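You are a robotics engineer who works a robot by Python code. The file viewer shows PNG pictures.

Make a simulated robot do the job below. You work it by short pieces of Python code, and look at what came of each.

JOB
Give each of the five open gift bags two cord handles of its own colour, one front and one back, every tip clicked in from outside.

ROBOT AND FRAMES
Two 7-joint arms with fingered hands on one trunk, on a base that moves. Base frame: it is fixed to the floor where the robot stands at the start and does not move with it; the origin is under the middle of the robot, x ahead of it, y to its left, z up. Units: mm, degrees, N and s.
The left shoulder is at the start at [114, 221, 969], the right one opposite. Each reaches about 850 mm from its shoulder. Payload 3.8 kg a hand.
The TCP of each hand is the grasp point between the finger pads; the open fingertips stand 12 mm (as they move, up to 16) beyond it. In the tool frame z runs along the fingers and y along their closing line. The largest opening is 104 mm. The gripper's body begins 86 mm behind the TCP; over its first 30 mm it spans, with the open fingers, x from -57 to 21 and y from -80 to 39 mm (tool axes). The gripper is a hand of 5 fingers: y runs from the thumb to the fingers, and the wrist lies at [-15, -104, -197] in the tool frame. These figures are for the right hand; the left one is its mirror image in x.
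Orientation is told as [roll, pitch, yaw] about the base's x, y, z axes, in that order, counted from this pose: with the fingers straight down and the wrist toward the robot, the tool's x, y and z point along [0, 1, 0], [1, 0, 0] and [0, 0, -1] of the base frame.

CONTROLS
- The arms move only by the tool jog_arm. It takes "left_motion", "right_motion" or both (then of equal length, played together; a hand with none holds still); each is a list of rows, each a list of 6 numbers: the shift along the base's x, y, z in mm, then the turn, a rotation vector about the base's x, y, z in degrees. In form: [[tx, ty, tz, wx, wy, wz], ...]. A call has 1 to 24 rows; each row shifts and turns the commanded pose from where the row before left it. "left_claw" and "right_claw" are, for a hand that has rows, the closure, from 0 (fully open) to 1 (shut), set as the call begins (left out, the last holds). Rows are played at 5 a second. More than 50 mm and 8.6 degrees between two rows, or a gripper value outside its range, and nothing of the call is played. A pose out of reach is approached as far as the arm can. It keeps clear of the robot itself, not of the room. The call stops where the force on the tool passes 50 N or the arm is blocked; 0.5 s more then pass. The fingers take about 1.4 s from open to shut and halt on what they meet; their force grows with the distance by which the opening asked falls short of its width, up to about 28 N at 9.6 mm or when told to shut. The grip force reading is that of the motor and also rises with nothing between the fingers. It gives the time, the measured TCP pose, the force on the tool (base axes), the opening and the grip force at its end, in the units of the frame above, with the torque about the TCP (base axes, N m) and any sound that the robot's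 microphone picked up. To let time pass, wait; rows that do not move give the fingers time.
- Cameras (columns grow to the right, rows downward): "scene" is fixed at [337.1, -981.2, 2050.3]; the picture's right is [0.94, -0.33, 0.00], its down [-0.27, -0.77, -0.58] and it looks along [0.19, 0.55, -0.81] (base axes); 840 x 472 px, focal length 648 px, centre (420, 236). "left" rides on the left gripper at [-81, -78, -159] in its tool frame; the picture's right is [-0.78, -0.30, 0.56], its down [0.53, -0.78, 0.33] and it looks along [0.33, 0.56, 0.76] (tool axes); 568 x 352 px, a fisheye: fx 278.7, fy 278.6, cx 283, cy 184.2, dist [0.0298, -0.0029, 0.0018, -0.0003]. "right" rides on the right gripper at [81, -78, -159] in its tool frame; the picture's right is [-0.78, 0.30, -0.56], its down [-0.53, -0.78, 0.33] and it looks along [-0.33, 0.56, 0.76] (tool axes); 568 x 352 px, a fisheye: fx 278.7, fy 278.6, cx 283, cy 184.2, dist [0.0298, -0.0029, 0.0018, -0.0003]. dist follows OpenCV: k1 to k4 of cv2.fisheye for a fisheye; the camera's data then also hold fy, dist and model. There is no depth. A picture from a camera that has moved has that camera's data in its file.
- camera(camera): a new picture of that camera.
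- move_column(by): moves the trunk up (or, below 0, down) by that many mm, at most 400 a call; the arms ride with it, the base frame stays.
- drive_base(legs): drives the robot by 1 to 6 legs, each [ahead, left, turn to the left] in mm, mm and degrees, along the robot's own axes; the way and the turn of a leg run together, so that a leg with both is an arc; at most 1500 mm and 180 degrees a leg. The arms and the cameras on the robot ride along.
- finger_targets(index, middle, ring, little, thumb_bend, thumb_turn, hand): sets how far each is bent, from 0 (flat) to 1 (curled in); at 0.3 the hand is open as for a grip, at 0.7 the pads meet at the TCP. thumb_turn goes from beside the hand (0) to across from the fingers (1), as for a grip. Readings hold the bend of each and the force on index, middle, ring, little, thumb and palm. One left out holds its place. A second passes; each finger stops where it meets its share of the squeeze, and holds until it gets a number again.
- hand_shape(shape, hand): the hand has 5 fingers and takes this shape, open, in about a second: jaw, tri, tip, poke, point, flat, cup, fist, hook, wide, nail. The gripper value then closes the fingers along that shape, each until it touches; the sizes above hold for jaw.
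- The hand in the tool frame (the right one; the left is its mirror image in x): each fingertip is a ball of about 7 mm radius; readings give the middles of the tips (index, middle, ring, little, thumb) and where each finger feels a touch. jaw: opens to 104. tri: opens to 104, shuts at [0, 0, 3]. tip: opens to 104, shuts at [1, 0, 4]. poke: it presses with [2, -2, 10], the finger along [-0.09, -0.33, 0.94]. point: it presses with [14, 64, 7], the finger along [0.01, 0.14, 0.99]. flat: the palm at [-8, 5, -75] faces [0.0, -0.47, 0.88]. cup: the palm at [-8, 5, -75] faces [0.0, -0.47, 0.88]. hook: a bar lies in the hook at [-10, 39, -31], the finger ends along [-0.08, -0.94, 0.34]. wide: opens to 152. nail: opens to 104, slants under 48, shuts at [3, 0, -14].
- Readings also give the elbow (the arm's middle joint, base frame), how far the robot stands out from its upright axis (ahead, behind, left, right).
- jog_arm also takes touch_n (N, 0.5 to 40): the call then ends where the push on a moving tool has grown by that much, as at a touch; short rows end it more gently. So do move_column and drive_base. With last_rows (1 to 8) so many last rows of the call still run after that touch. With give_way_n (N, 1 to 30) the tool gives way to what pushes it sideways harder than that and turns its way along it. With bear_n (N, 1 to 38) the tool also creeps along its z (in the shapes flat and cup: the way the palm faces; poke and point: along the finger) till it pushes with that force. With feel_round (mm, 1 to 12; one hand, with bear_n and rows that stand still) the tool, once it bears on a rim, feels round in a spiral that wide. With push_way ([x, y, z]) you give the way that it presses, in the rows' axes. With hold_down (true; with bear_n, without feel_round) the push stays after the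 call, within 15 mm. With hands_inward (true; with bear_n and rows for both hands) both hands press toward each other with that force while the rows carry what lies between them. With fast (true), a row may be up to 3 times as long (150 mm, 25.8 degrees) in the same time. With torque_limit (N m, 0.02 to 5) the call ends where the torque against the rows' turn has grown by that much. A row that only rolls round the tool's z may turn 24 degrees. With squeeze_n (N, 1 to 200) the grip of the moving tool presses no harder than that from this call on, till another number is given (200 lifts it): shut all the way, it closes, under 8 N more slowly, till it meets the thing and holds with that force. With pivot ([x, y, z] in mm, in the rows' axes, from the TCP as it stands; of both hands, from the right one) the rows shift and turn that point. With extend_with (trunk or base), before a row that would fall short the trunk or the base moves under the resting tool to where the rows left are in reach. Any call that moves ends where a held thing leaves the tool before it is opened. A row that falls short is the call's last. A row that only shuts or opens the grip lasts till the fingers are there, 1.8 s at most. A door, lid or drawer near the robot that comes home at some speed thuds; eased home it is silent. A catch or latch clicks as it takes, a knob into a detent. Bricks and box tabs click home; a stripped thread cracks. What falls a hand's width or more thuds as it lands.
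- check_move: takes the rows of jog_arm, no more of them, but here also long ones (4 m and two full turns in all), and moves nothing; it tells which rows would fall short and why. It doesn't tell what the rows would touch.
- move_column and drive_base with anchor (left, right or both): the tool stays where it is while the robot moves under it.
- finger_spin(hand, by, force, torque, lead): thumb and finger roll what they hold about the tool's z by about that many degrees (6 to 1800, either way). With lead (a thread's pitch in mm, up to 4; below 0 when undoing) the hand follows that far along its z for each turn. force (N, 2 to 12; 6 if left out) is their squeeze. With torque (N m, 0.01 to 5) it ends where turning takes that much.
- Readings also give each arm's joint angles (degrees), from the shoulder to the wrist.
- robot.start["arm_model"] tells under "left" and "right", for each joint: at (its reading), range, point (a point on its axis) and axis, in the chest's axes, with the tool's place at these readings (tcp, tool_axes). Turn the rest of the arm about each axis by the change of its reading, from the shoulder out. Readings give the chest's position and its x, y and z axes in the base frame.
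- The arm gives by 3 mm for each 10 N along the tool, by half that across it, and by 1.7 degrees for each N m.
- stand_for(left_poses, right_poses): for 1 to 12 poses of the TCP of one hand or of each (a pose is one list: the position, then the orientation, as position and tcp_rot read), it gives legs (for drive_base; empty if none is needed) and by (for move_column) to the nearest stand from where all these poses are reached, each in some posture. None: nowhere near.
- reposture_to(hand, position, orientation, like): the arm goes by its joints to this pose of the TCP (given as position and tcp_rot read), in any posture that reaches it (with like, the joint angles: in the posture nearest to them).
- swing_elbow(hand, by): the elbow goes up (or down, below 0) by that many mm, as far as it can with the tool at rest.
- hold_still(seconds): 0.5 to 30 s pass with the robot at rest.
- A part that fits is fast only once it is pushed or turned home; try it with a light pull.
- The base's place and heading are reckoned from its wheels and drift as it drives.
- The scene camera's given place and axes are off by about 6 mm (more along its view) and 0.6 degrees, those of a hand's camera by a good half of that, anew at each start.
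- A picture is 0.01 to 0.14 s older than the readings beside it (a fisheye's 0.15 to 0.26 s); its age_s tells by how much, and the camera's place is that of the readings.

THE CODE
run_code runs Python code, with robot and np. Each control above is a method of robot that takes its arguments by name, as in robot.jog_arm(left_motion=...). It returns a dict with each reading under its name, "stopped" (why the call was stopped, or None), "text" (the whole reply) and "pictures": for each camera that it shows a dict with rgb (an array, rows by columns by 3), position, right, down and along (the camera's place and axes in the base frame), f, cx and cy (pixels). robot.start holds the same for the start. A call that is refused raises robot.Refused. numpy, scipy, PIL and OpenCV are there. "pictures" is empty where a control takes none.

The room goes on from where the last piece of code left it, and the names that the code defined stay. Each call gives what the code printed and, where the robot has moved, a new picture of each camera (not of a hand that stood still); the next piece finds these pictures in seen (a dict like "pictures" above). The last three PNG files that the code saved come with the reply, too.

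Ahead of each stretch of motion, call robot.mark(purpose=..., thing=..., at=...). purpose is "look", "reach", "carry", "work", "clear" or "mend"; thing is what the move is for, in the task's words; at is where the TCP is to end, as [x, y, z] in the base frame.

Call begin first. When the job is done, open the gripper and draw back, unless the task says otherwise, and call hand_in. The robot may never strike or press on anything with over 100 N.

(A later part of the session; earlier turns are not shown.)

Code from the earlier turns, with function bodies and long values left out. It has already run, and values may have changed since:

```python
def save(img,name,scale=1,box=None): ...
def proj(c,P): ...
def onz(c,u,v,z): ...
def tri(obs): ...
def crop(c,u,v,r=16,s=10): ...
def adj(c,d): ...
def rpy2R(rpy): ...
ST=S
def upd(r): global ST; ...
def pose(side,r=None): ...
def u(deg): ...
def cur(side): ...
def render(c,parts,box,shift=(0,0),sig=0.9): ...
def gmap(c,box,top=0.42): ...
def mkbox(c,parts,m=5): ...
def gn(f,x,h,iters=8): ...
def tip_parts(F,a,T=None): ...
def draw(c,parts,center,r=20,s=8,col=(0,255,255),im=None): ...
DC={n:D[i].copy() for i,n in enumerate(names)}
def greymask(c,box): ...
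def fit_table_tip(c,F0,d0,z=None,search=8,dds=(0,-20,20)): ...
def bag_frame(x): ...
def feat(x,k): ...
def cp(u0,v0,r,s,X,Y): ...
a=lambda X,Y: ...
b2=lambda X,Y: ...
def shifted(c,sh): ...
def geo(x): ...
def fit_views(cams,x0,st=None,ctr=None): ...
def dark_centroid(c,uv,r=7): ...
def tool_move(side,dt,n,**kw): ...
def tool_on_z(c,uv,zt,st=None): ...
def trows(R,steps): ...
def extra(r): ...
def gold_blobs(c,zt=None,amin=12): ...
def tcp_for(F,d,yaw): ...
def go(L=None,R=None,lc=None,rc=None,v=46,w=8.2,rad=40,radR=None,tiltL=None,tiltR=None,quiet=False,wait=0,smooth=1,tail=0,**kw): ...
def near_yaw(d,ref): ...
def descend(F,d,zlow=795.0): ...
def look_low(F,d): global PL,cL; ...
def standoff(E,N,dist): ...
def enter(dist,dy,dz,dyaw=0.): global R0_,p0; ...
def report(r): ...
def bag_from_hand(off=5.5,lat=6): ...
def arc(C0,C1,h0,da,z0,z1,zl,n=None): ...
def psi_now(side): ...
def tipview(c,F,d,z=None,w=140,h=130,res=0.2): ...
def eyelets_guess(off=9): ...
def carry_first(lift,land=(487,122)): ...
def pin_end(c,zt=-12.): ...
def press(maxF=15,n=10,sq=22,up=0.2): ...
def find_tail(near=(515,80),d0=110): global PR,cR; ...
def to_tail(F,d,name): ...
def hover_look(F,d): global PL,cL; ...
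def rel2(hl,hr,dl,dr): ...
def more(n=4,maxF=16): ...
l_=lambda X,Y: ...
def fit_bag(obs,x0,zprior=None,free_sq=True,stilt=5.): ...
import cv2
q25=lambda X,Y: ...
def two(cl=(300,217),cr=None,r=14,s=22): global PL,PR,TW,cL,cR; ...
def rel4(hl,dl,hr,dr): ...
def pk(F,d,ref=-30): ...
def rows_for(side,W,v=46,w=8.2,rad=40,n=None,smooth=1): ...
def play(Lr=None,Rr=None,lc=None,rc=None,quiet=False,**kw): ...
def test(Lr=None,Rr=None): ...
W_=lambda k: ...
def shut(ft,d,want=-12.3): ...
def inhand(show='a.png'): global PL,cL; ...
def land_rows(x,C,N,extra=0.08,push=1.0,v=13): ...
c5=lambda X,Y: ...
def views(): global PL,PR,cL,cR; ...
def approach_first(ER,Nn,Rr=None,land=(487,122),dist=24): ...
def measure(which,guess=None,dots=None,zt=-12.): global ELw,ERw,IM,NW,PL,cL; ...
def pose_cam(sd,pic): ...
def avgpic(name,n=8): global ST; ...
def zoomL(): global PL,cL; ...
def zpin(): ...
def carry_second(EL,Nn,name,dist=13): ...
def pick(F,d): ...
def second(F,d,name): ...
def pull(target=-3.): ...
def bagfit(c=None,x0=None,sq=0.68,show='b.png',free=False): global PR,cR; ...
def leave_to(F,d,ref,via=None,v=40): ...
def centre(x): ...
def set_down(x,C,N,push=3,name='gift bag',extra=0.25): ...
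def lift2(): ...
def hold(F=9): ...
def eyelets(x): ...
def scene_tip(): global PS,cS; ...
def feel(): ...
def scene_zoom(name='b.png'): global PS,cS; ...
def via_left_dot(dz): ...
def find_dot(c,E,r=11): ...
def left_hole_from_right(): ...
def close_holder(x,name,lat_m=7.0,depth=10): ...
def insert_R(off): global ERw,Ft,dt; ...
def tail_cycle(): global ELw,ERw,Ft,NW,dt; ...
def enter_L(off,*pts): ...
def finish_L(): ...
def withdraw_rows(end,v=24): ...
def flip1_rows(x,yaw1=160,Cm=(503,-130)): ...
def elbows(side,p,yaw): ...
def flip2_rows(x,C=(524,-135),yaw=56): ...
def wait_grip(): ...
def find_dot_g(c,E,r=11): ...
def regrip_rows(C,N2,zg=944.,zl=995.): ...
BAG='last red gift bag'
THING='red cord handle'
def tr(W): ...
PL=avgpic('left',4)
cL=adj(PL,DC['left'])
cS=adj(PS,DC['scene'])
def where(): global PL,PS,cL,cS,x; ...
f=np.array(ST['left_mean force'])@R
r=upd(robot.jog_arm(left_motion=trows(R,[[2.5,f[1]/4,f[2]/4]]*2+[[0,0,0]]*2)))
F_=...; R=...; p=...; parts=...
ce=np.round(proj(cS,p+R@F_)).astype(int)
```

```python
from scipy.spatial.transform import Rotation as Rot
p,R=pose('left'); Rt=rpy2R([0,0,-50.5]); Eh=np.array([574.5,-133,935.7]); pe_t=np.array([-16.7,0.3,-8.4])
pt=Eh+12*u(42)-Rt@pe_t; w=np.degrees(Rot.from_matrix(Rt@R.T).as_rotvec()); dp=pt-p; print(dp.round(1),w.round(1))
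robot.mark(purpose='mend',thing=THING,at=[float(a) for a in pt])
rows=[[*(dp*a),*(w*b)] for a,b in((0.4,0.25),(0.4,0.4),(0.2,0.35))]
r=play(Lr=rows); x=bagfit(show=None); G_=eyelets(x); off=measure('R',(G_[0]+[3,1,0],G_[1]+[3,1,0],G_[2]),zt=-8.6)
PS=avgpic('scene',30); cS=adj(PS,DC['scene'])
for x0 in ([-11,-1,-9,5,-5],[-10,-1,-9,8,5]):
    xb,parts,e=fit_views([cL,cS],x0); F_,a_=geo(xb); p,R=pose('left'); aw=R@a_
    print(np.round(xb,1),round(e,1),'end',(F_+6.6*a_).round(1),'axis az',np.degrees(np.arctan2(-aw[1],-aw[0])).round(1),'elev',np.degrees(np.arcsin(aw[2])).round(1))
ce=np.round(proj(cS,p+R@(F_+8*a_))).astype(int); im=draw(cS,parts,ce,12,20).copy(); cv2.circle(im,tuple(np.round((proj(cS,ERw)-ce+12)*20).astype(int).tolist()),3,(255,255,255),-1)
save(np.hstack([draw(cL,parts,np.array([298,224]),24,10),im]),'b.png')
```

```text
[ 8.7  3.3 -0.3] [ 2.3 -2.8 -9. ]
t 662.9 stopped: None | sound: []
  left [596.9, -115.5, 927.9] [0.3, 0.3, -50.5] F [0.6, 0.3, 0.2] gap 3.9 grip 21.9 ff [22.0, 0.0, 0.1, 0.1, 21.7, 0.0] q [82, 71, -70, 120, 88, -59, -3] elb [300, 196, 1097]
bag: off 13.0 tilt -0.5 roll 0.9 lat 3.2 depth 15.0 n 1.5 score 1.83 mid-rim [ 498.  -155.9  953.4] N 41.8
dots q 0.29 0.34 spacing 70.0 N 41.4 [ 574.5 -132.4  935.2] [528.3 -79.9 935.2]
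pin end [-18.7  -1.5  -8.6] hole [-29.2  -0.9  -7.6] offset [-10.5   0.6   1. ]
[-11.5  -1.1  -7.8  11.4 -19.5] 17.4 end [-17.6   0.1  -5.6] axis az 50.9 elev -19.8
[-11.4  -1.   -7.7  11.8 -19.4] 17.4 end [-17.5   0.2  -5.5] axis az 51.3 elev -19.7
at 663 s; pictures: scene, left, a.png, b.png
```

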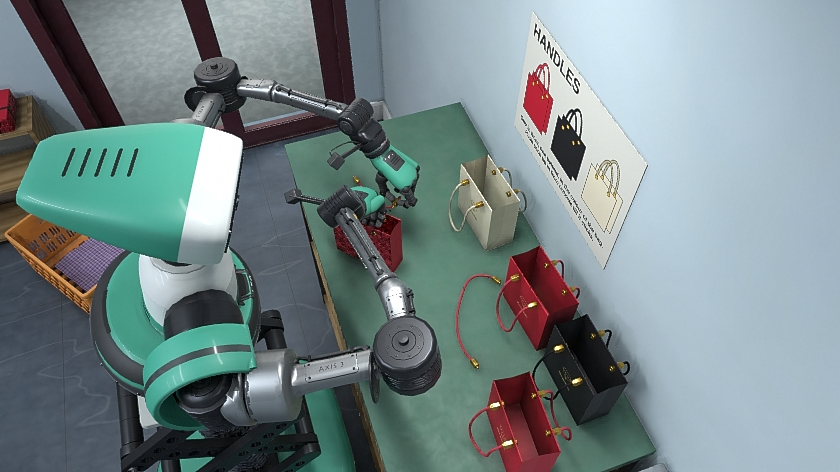

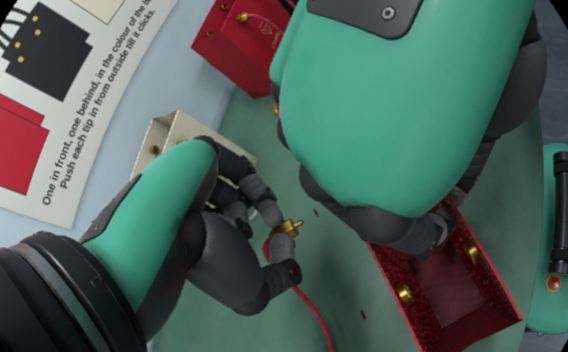

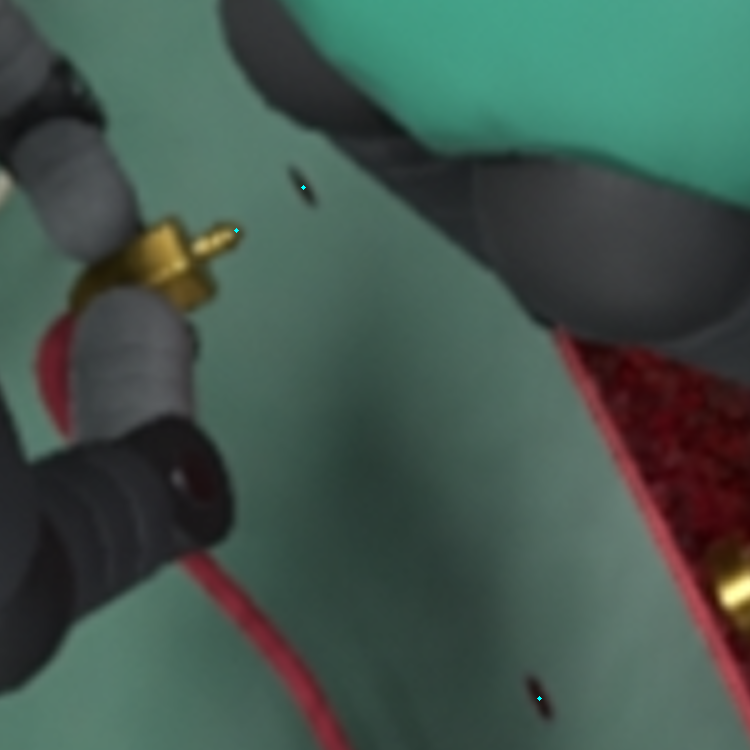

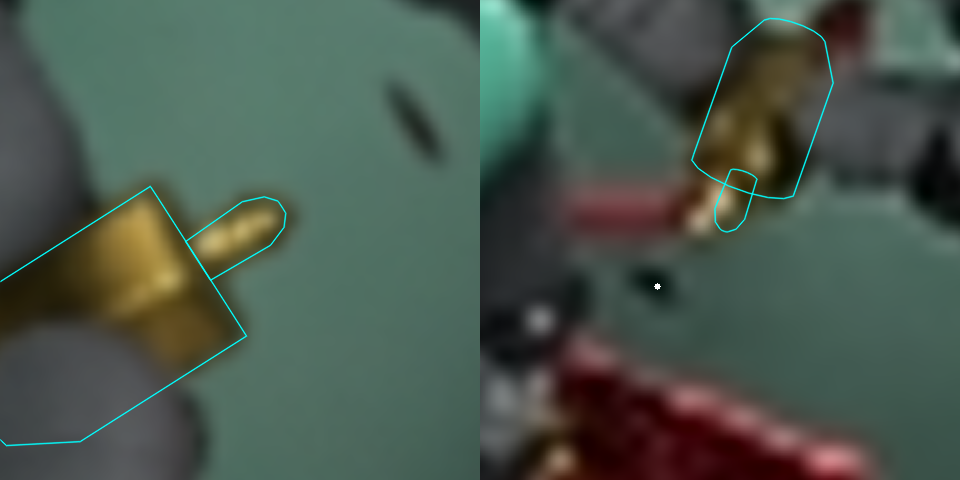

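```python
p,R=pose('left')
cS0=np.round(proj(cS,p+R@np.array([-11,-1,-9]))).astype(int)
save(np.hstack([crop(PL,286,231,22,14),crop(PS,*cS0,11,28)]),'a.png'); print(cS0)
for pit in (0,-10,-20):
    cands=[]
    for yy in (0,5,10):
        x0=[-11.5,-1.1,-8.9-np.sin(np.radians(pit))*8,yy,pit]
        D_=[]
        mk_=lambda x:tip_parts(p+R@geo(x)[0],R@geo(x)[1])
        for c in (cL,cS):
            fish=c.get('model')=='fisheye'; box=mkbox(c,mk_([-11.5,-1.1,-8,6,-10]),9 if fish else 5); Wt=cv2.dilate((render(c,mk_([-11.5,-1.1,-8,6,-10]),box)>0.05).astype(np.uint8),np.ones((13,13) if fish else (5,5)))
            if fish: Wt=Wt*(1-greymask(c,box))
            D_.append((c,box,gmap(c,box),Wt,0.9 if fish else 0.6))
        f=lambda v:np.concatenate([((render(c,mk_([*v,yy,pit]),box,sig=sg)-G)*Wt).ravel() for c,box,G,Wt,sg in D_])
        v=gn(f,x0[:3],[.3,.3,.3],12); F_,a_=geo([*v,yy,pit]); print(pit,yy,np.round(v,1),round((f(v)**2).sum(),1),'end',(F_+6.6*a_).round(1),'at pinch',(F_-8*a_).round(1))
```

```text
[394 204]
0 0 [-11.3  -2.3 -10.1] 24.8 end [-17.9  -2.3 -10.1] at pinch [ -3.3  -2.3 -10.1]
0 5 [-11.1  -2.1  -9.9] 23.7 end [-17.7  -1.5  -9.9] at pinch [-3.1 -2.8 -9.9]
0 10 [-10.8  -1.9  -9.5] 29.0 end [-17.3  -0.7  -9.5] at pinch [-3.  -3.2 -9.5]
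-10 0 [-11.6  -1.8  -9.1] 27.8 end [-18.1  -1.8  -8. ] at pinch [ -3.7  -1.8 -10.5]
-10 5 [-11.4  -1.6  -8.8] 20.7 end [-17.9  -1.1  -7.7] at pinch [ -3.6  -2.3 -10.2]
-10 10 [-11.2  -1.5  -8.6] 20.3 end [-17.6  -0.4  -7.5] at pinch [ -3.5  -2.9 -10. ]
-20 0 [-11.9  -1.4  -8.6] 31.9 end [-18.1  -1.4  -6.3] at pinch [ -4.4  -1.4 -11.3]
-20 5 [-11.7  -1.3  -8.1] 23.1 end [-17.9  -0.7  -5.9] at pinch [ -4.2  -1.9 -10.9]
-20 10 [-11.5  -1.1  -7.8] 17.8 end [-17.7  -0.   -5.6] at pinch [ -4.1  -2.4 -10.6]
at 663 s; pictures: a.png
```

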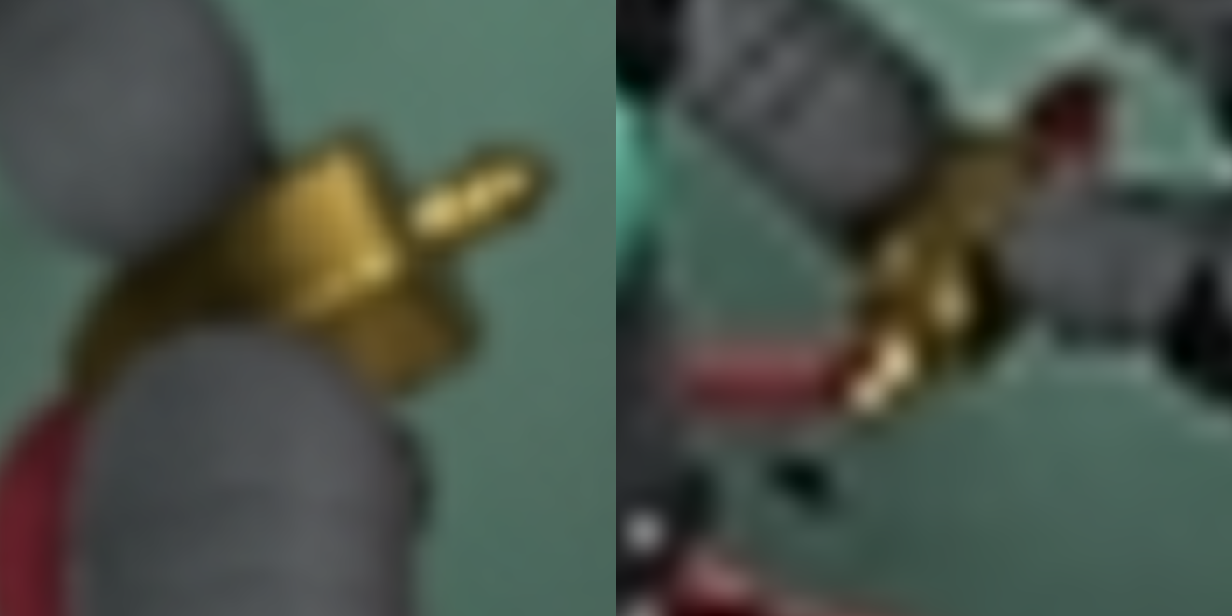

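```python
Pe,e1=tri([(cL,cp(286,231,22,14,537,174)),(cS,cp(*cS0,11,28,860-616,408))])
Pf,e3=tri([(cL,cp(286,231,22,14,414,236)),(cS,cp(*cS0,11,28,925-616,325))])
Pr,e2=tri([(cL,cp(286,231,22,14,95,395)),(cS,cp(*cS0,11,28,1030-616,160))])
dr,_=find_dot(cL,ERw); Ph,e4=tri([(cL,dr),(cS,cp(*cS0,11,28,803-616,482))])
for n_,P,e in(('end',Pe,e1),('face',Pf,e3),('rear',Pr,e2),('hole',Ph,e4)): print(n_,((P-p)@R).round(1),P.round(1),e)
for tl_ in (8,12):
    w=rpy2R([0,0,-50.5])[:,1]*tl_
    Rn=Rot.from_rotvec(np.radians(w)).as_matrix()@R; print(tl_,(Rn@[-1,0,0]).round(2),test([[-9,-7.5,0,*w]]))
```

```text
end [-19.3  -1.7  -7.3] [ 581.7 -125.5  934.9] [[1.6, -0.3], [0.3, -0.4]]
face [-11.7  -1.2  -8.4] [ 587.9 -121.   936.1] [[0.0, -0.0], [-0.0, -0.0]]
rear [  5.   -1.6 -11.8] [ 600.5 -110.2  939.5] [[0.8, -0.2], [0.1, -0.2]]
hole [-29.5  -1.2  -8.1] [ 574.2 -132.4  935.7] [[0.1, -0.0], [-0.0, -0.0]]
8 [-0.76 -0.63 -0.14] (1, 'every row is in reach')
12 [-0.75 -0.62 -0.21] (1, 'every row is in reach')
at 663 s; pictures: scene
```

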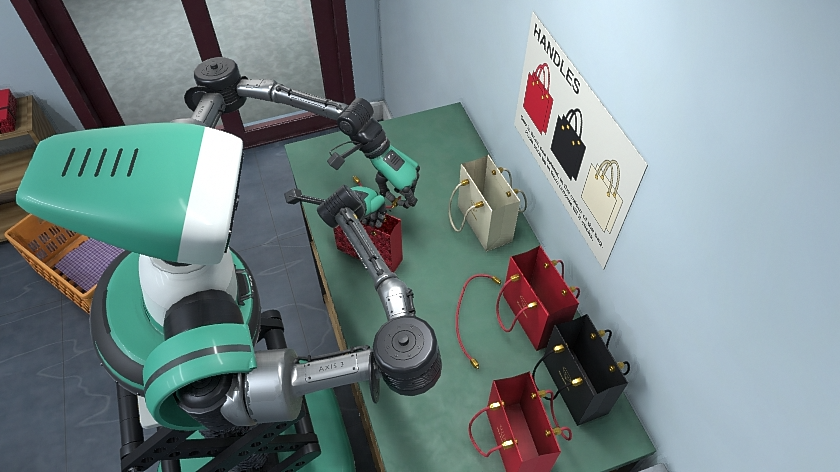

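```python
p,R=pose('left'); pe_t=np.array([-18.6,-1.3,-7.3]); Eh=Ph.copy(); Nn=41.4
R1=Rot.from_rotvec(np.radians(-8)*R[:,1]).as_matrix()@R; print((R1@[-1,0,0]).round(2))
pt=Eh+4.5*u(Nn)-R1@pe_t; dp=pt-p; w=np.degrees(Rot.from_matrix(R1@R.T).as_rotvec())
robot.mark(purpose='work',thing=THING,at=[float(a) for a in pt-10*u(Nn)])
rows=[[*(dp*a),*(w*a)] for a in(0.3,0.4,0.3)]; T=test(rows); print(T)
if 'every row' in T[1]:
    r=play(Lr=rows); PL=avgpic('left',4); cL=adj(PL,DC['left']); PS=avgpic('scene',20); cS=adj(PS,DC['scene']); p,R=pose('left')
    dr,q=find_dot(cL,Eh,7); _,uv=pin_end(cL,-7.3); pe=p+R@tool_on_z(cL,uv,-7.3); Eh2=onz(cL,*dr,935.7); Bn=np.array([u(Nn),u(Nn+90),[0,0,1]])
    print('hole',Eh2.round(1),q,'pin',pe.round(1),'rigid',(p+R@pe_t).round(1),'hole-pin (n,l,z)',(Bn@(Eh2-pe)).round(1))
    cS0=np.round(proj(cS,pe)).astype(int); save(np.hstack([crop(PL,300,221,22,12),crop(PS,*cS0,11,24)]),'a.png')
```

```text
[-0.76 -0.63  0.13]
(3, 'every row is in reach')
t 663.8 stopped: None | sound: []
  left [591.8, -118.8, 924.7] [-7.8, 0.2, -50.4] F [0.2, 0.2, -0.3] gap 3.9 grip 22.5 ff [22.1, 0.0, 0.1, 0.0, 21.7, 0.0] q [81, 70, -70, 116, 97, -59, -6] elb [304, 197, 1094]
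hole [ 573.2 -133.7  935.7] 0.12438629567623138 pin [ 577.8 -129.2  934.9] rigid [ 577.2 -129.1  935. ] hole-pin (n,l,z) [-6.4 -0.3  0.8]
at 664 s; pictures: scene, left, a.png
```

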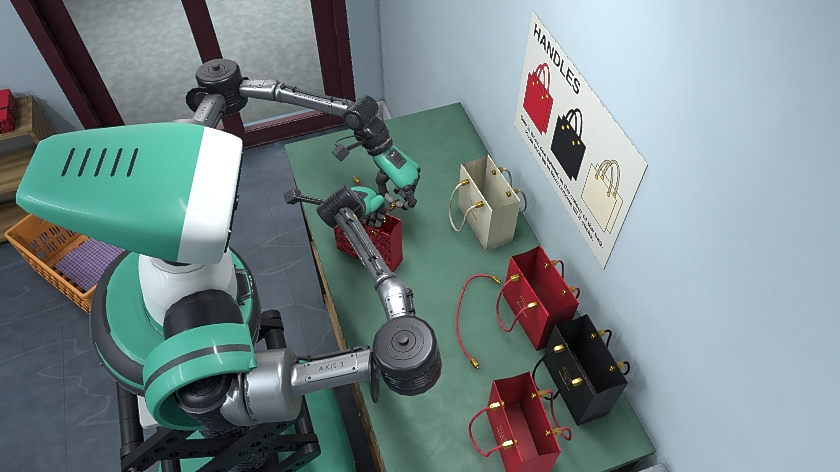

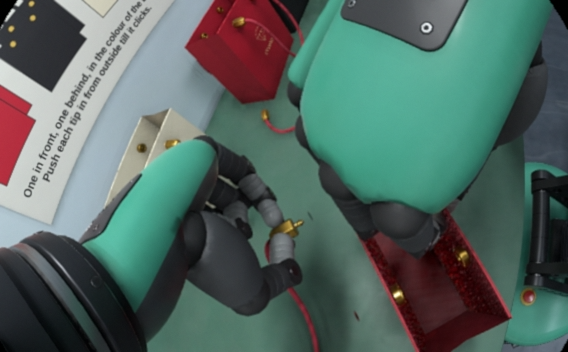

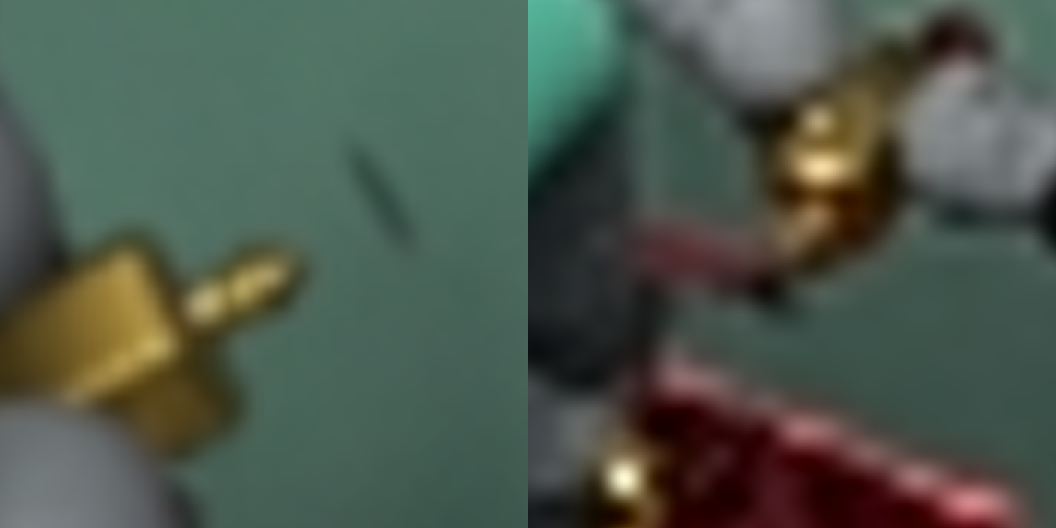

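```python
p0,R0_=pose('left'); n_=u(Nn)
rows=[[*(-2*n_+[0,0,0.3]),0,0,0]]*2+[[*(-1.5*n_),0,0,0]]*7
r=upd(robot.jog_arm(left_motion=[[float(a) for a in x_] for x_ in rows],touch_n=3)); cur('left'); report(r)
depth=float((p0-pose('left')[0])@n_); print('went',round(depth,1))
if not r.get('heard') and depth>7.5: r=press(16,10,up=0.0)
if r.get('heard'):
    f=pull(-3.5); Ft,dt=find_tail(near=(520,80))
else: where()
```

```text
moved [-6.6  0.2 -1.3] F [0.6 1.3 0.1] gap 4.7 ff 24.6 20.7 tips [-4.6, 8.4, -14.2] [-4.3, -12.1, -14.0] H [494.9, -152.0, 938.5] [-2.8, 2.1, 7.9] heard None | stopped in row 5 (left
went 6.4
bag: off 13.2 tilt -0.5 roll 0.7 lat 4.5 depth 13.8 n 0.7 score 1.82 mid-rim [ 496.8 -155.8  951.4] N 41.9
left dot [346.1 323.2] 0.12 [527.1 -80.3 935.7] by right cam [523.  -80.9 935.2] right hole [ 573.8 -132.3  935.7] pin end [ 572.  -135.   938.4] hole-pin in tool [ 3.5 -0.9  2.3]
(array([-0.25072049, -0.10153539]), np.float32(0.9210793), np.float64(0.6136299250903238))
[[-3.9, 4.4, -8.1], None, None, None, [-2.3, -8.1, -9.6]] [1.3, -0.6, -0.2] [-2.8, 2.1, 7.9]
at 665 s; pictures: scene, left, a.png, b.png
```

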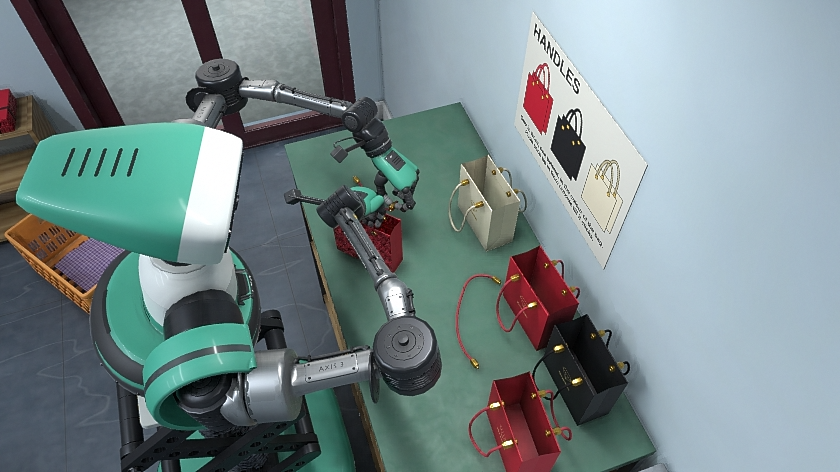

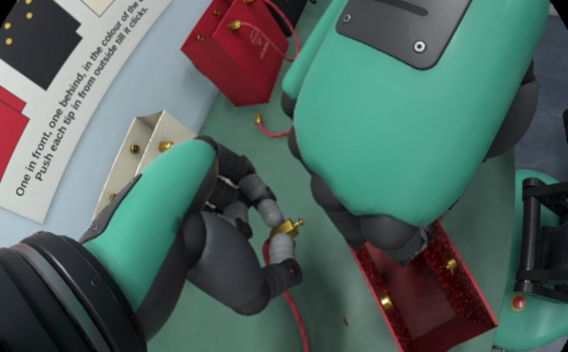

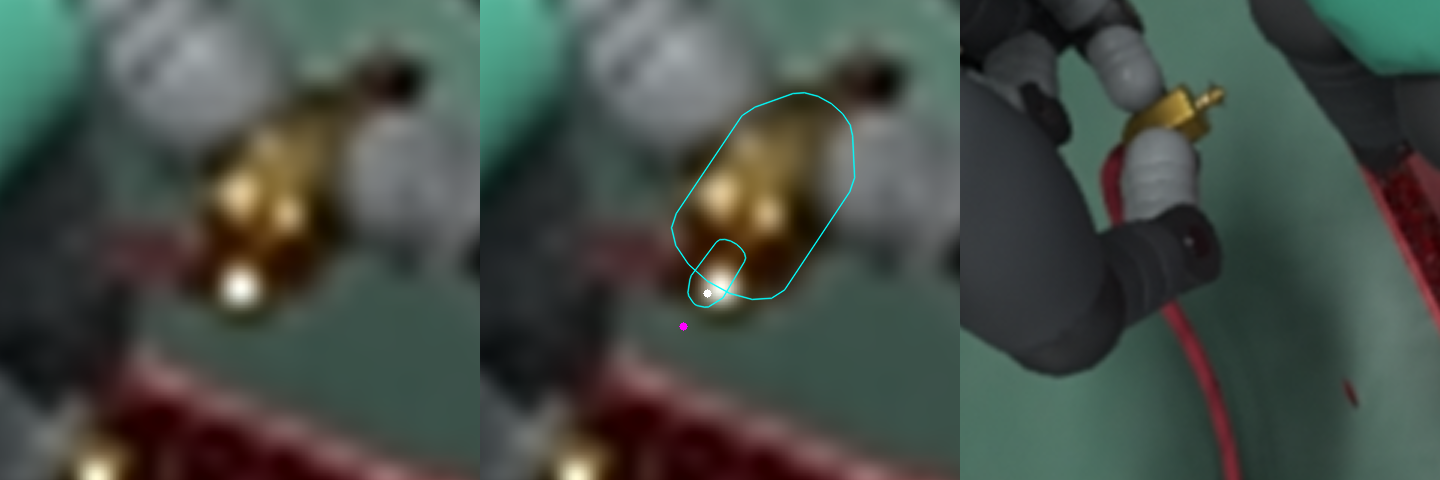

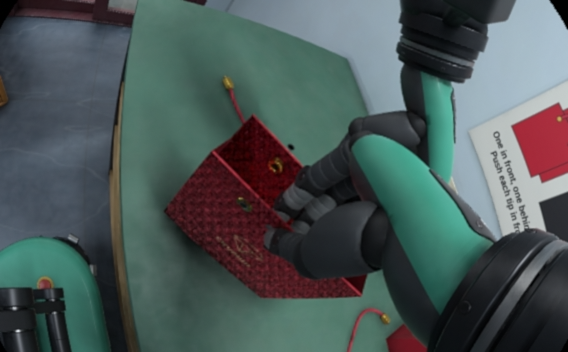

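```python
PL=avgpic('left',10); save(crop(PL,297,224,14,30),'a.png'); print(ST['left_tcp_rot'],pose('left')[0],(pose('left')[0]+pose('left')[1]@pe_t).round(1))
```

```text
[-7.74, 0.23, -50.51] [ 587.19 -123.43  926.63] [ 572.9 -133.6  936.4]
at 665 s; pictures: a.png
```

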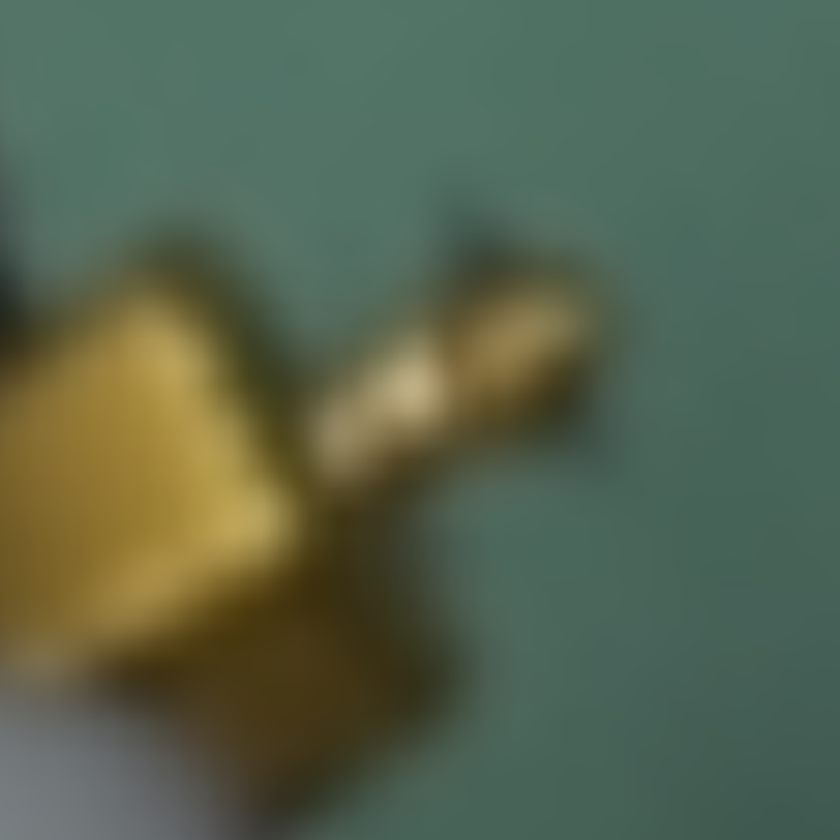

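```python
r=press(16,12,up=-0.12)
if r.get('heard'):
    f=pull(-3.5); Ft,dt=find_tail(near=(520,80))
else:
    PL=avgpic('left',6); save(np.hstack([crop(PL,297,224,14,20),crop(PL,297,224,70,4)]),'a.png'); print(ST['left_touch'],ST['left_tcp_rot'])
```

```text
moved [-17.9   0.8  -0. ] F [ 9.5  3.7 -2.6] gap 4.7 ff 26.0 20.3 tips [-4.2, 8.4, -14.1] [-2.7, -12.7, -13.1] H [491.9, -152.6, 937.9] [-10.4, -3.6, 9.2] heard snap | 
moved [-10.7   2.1   1.4] F [-3.3 -0.1  0.9] gap 4.3 ff 22.2 22.4 tips [-3.6, 8.5, -14.1] [-2.7, -12.7, -13.1] H [496.0, -151.3, 938.4] [1.4, 2.3, 9.0] heard None | 
tail [549.8  93.3 806. ] 103.8 0.97
at 670 s; pictures: scene, left
```

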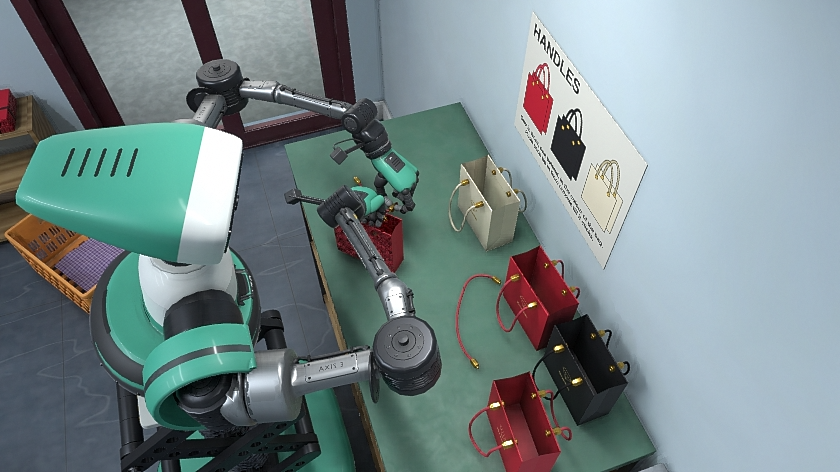

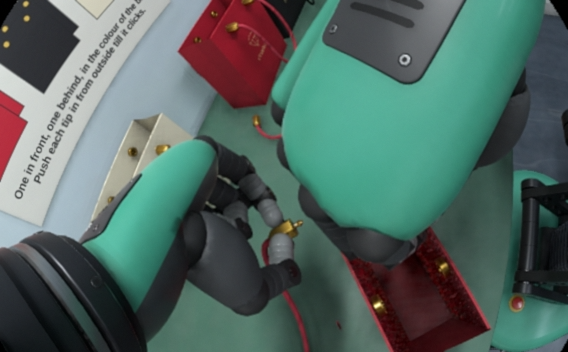

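```python
off=tail_cycle(); print(off)
```

```text
t 675.1 stopped: None | sound: []
  left [554.4, 78.0, 827.5] [-0.1, -0.1, -166.1] F [-0.4, -0.3, -0.2] gap 22.7 grip 0.0 ff [0.0, 0.0, 0.0, 0.0, 0.0, 0.0] q [79, 60, -78, 80, 102, -114, -144] elb [343, 166, 1070]
hover [550.5  94.9 806. ] 108.3 0.97
bag: off 12.2 tilt -0.4 roll 0.8 lat 6.1 depth 15.8 n 1.2 score 1.88 mid-rim [ 498.5 -156.9  954.5] N 42.9
t 677.3 stopped: None | sound: []
  left [552.2, 80.0, 791.6] [-0.2, -0.2, -161.6] F [-0.3, -0.7, 4.0] gap 23.0 grip 0.1 ff [2.6, 0.0, 0.0, 0.0, 0.9, 0.0] q [76, 60, -78, 77, 102, -109, -143] elb [343, 164, 1061]
[-0.09, 0.0, 1.02]
tip [549.8  88.8 805.8] 108.9 q 0.98 face in tool [ -9.5   0.6 -13.4] dyaw 0.5
shut: gap 10.0 ff 5.2 4.0 [[-3.9, 9.1, -11.6], None, None, None, [-2.5, -7.8, -13.0]]
t 683.8 stopped: None | sound: []
  left [550.0, -59.8, 923.3] [0.2, -0.6, -47.1] F [-0.5, 0.3, 0.0] gap 7.0 grip 4.8 ff [3.4, 0.1, 0.1, 0.1, 3.6, 0.1] q [75, 88, -66, 129, 94, -53, -8] elb [217, 221, 1121]
[[-4.2, 4.7, -12.4], None, None, None, [-2.8, -6.4, -12.8]]
dot q 0.29 [528.1 -81.9 935.2] guess [523.3 -81.5 935.2]
pin end [-18.9  -2.5 -12.3] hole [-30.6   2.1 -12.2] offset [-11.7   4.6   0.1]
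[-11.65793868   4.55870011   0.14335832]
at 684 s; pictures: scene, left, b.png, a.png
```

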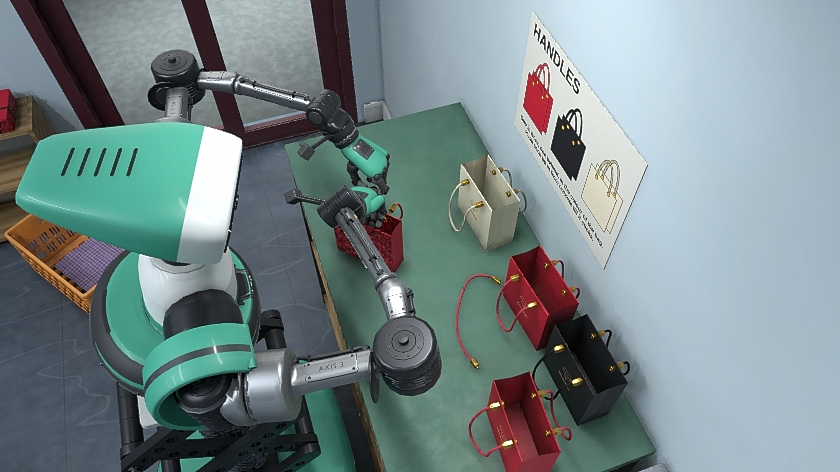

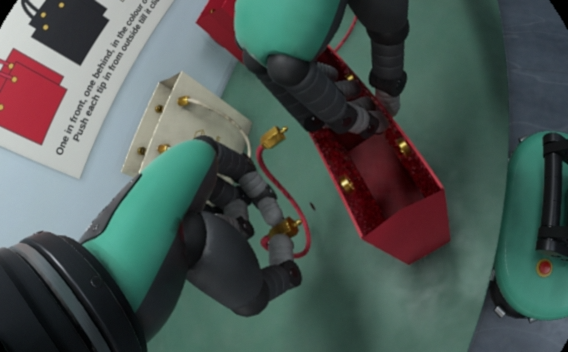

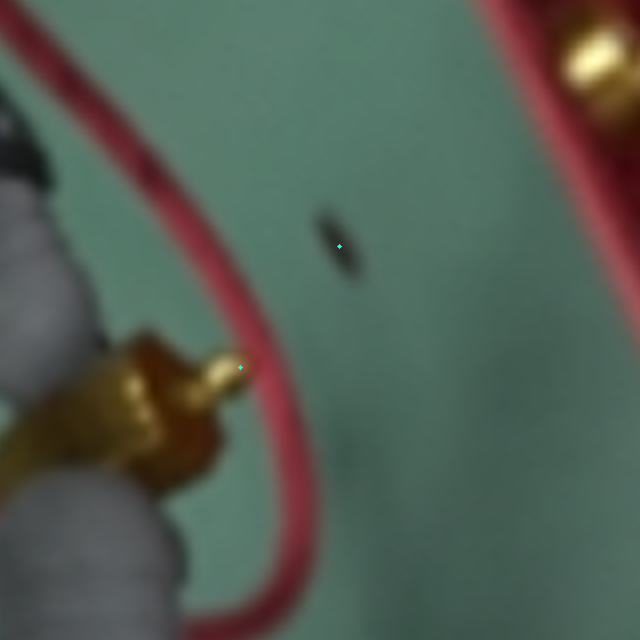

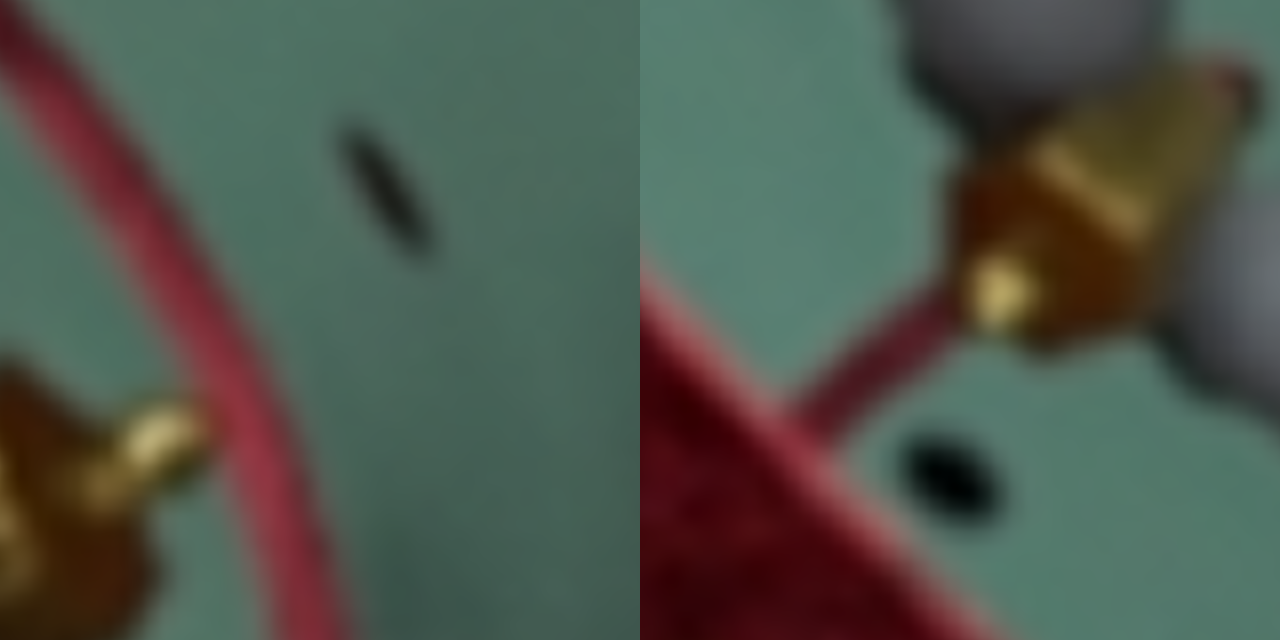

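```python
print(rel4((166,438),(386,191),(995,297),(951,480)))
r=enter_L(off+[0,-0.3,-0.5],(166,438),(386,191),(995,297),(951,480))
```

```text
two-view offset [-10.9   4.1  -0.5] [[0.0, 0.0], [0.1, 0.0]] [[-0.1, -0.1], [-0.1, -0.0]]
[-10.94884548   4.13803451  -0.47679919]
two-view offset [-10.9   4.1  -0.5] [[0.0, 0.0], [0.1, 0.0]] [[-0.1, -0.1], [-0.1, -0.0]]
[-11.4   4.2  -0.4]
moved [-13.8   4.8   0.1] F [ 1.6 -0.3  0.1] gap 6.9 ff 4.2 4.1 tips [-4.1, 9.6, -12.8] [-2.6, -12.7, -15.2] H [496.7, -152.0, 937.9] [-2.0, -0.7, 7.7] heard None | stopped in row 9 (left
at 686 s; pictures: scene, left, a.png
```

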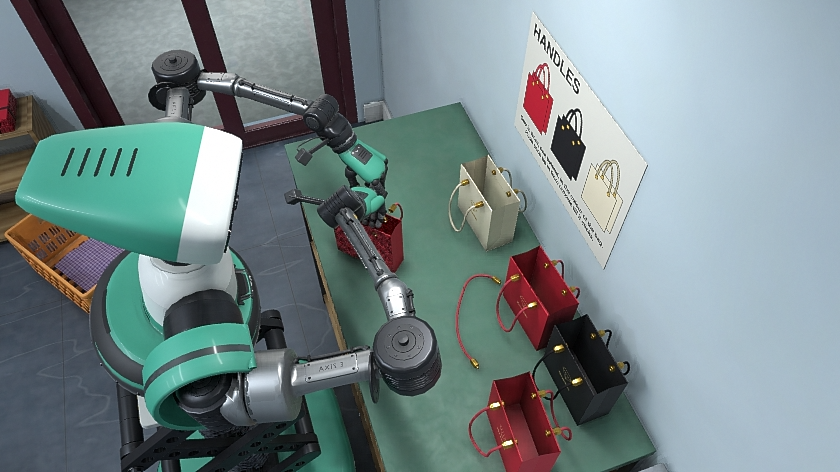

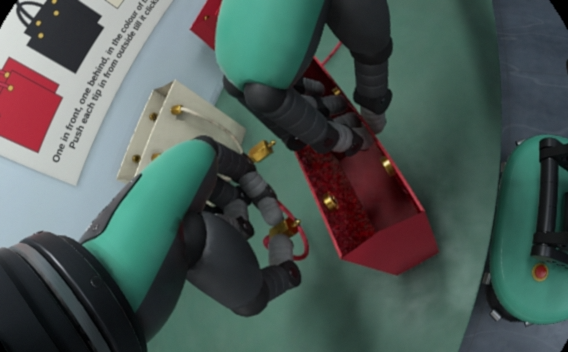

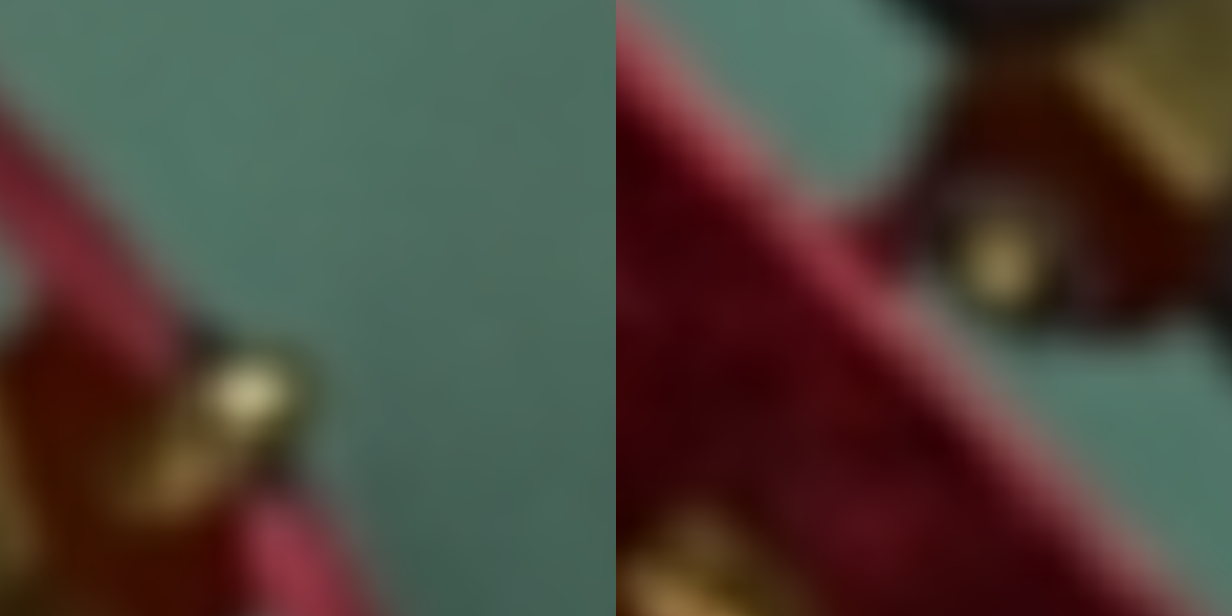

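```python
print(finish_L())
```

```text
moved [-24.6   4.   -2.8] F [ 9.3 -0.8 -3.1] gap 5.9 ff 20.8 21.6 tips [-4.3, 8.9, -13.5] [-2.8, -12.5, -15.3] H [494.4, -153.8, 937.1] [-4.9, -7.4, 7.6] heard snap | 
moved [-16.3   4.8  -4.9] F [-3.8  0.1  0.9] gap 5.0 ff 20.5 20.2 tips [-4.3, 8.9, -13.5] [-5.1, -12.6, -14.3] H [497.2, -152.2, 937.9] [1.7, 2.1, 9.0] heard None | 
True
at 690 s; pictures: scene, left
```

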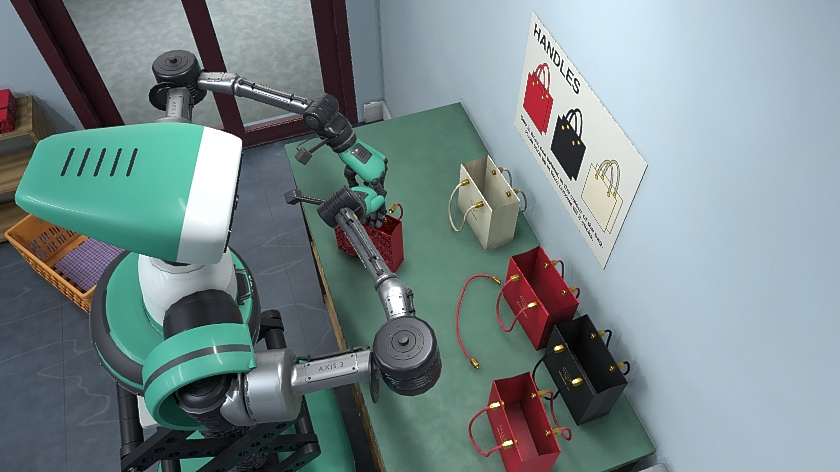

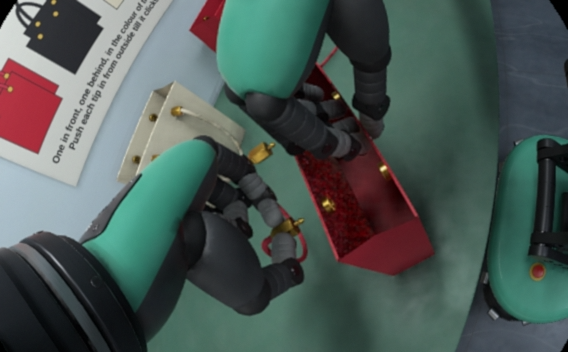

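```python
x=bagfit(show=None); Rr,at=flip1_rows(x); Lr=withdraw_rows([[630,50,998,-35]],v=28)
T=test(Lr,Rr); print(len(Lr),len(Rr),T)
if 'every row' in T[1]:
    robot.mark(purpose='carry',thing=BAG,at=at); r=play(Lr,Rr,lc=0.78); x=bagfit()
```

```text
bag: off 13.4 tilt -1.0 roll 0.8 lat 5.3 depth 13.4 n 1.4 score 1.88 mid-rim [ 499.  -157.   951.3] N 41.6
10 20 (20, 'every row is in reach')
t 695.9 stopped: None | sound: []
  left [630.1, 52.0, 995.8] [0.0, -0.1, -35.0] F [-0.4, -0.1, 1.4] gap 22.9 grip 0.1 ff [0.0, 0.0, 0.0, 0.0, 0.0, 0.0] q [80, 83, -58, 105, 100, -67, -14] elb [246, 217, 1120]
  right [514.4, -146.0, 956.0] [0.0, 0.1, 160.1] F [-0.5, -0.1, -0.7] gap 0.0 grip 26.3 ff [14.6, 5.3, 2.1, 0.1, 21.9, 0.0] q [100, -5, -85, 64, 125, -95, -88] elb [469, -458, 1129]
bag: off 14.1 tilt -0.5 roll 0.7 lat 5.1 depth 11.3 n 1.9 score 1.84 mid-rim [ 518.8 -141.4  967.6] N 146.1
at 696 s; pictures: scene, right, left, b.png
```

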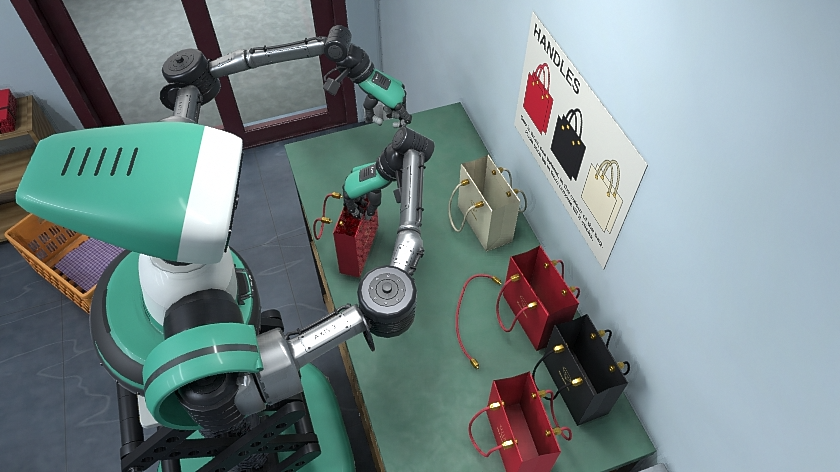

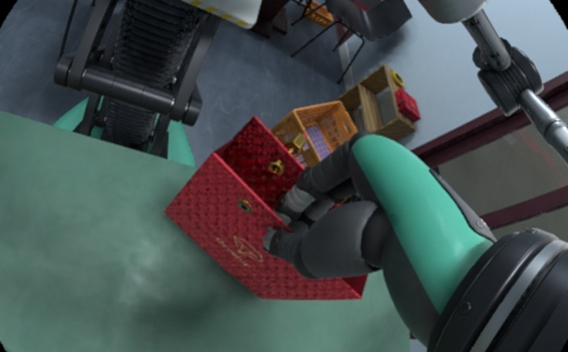

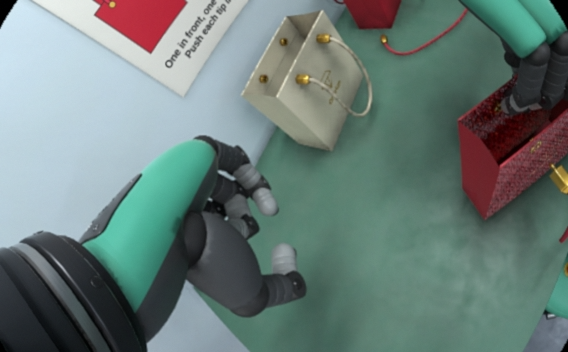

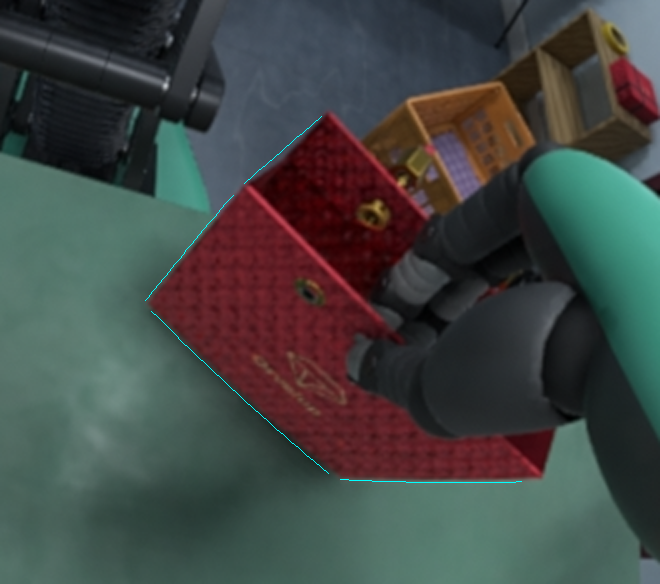

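```python
set_down(x,(500,-128),x[3],name=BAG,extra=0.3); x=bagfit(show=None); Cm=centre(x); N2=x[3]-180; print(Cm,N2)
PS=avgpic('scene',10); cS=adj(PS,DC['scene']); F,d,q=fit_table_tip(cS,(644,-481),-77.4); print(F,d,q)
yw=near_yaw(d,0); tl=tcp_for(F,d,yw); h=tl-5*u(d); cr=cur('right')
Rr=W_(3)+rows_for('right',[[cr[0],cr[1],1003,cr[3]-4],[560,-380,1018,80],[590,-560,1020,45],[600,-700,1020,30]],rad=[20,80,80],v=46,w=8.4)
Lr=rows_for('left',[[660,-150,1000,-10],[h[0]+6,h[1]+50,935,yw-2],[h[0],h[1],826,yw]],rad=[80,50],v=46); n0=len(Lr); Lr=W_(len(Rr)-7)+Lr
print(n0,len(Lr),len(Rr),test(Lr,Rr))
```

```text
grip in bag [  1.9   5.1 -11.3] hrb path [ 527.2 -149.6  952.7  160.1] [ 524.4 -150.6  938.7  160.1]
down [523.0, -149.0, 939.4] [0.1, -0.7, -0.6]
bag: off 14.2 tilt -0.6 roll 0.8 lat 5.2 depth 12.4 n 1.7 score 1.84 mid-rim [ 527.6 -146.4  951.6] N 145.9
[ 498.83206682 -126.95697636    0.        ] -34.0916349006751
[ 643.97649658 -481.033793    806.        ] -78.34717702467869 0.9368300837821271
15 30 22 (30, 'every row is in reach')
at 697 s; pictures: scene, right
```

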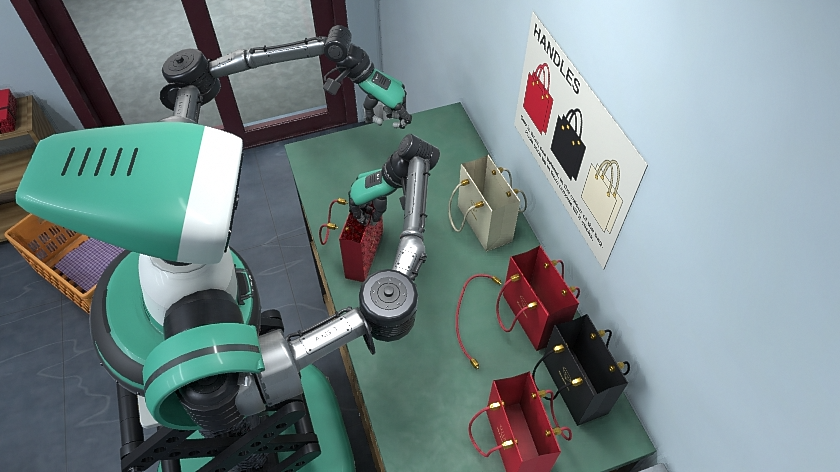

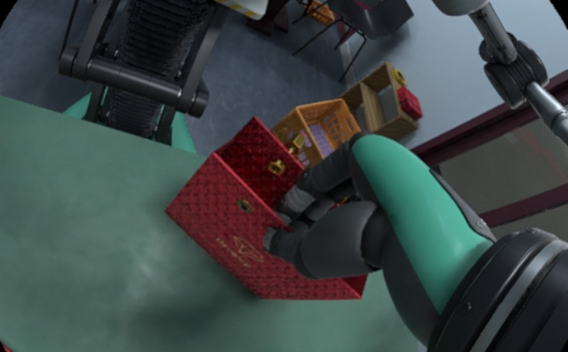

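```python
elbows('left',[tl[0],tl[1],793],yw); print(ST['left_joint angles'])
```

```text
m    1 elbow [ 361. -202.  934.] q [ 49. -22. -53.  65. -15. -91.  66.]
  m    6 elbow [ 388. -184.  950.] q [ 56. -17. -63.  65.  -1. -92.  73.]
  m    9 elbow [ 413. -170.  975.] q [ 65. -14. -73.  65.  12. -91.  81.]
  m   11 elbow [ 433. -163. 1005.] q [ 73. -12. -83.  65.  25. -89.  88.]
  m   11 elbow [ 447. -162. 1039.] q [ 82. -12. -94.  65.  37. -85.  95.]
  m   10 elbow [ 454. -168. 1075.] q [  91.  -13. -104.   65.   49.  -79.  100.]
  m    7 elbow [ 454. -180. 1110.] q [  99.  -16. -115.   65.   61.  -73.  105.]
  m    3 elbow [ 446. -197. 1142.] q [ 107.  -20. -124.   65.   73.  -66.  108.]
[80.0, 82.6, -57.7, 104.9, 99.5, -67.0, -14.1]
at 697 s; pictures: none, as the robot has not moved
```

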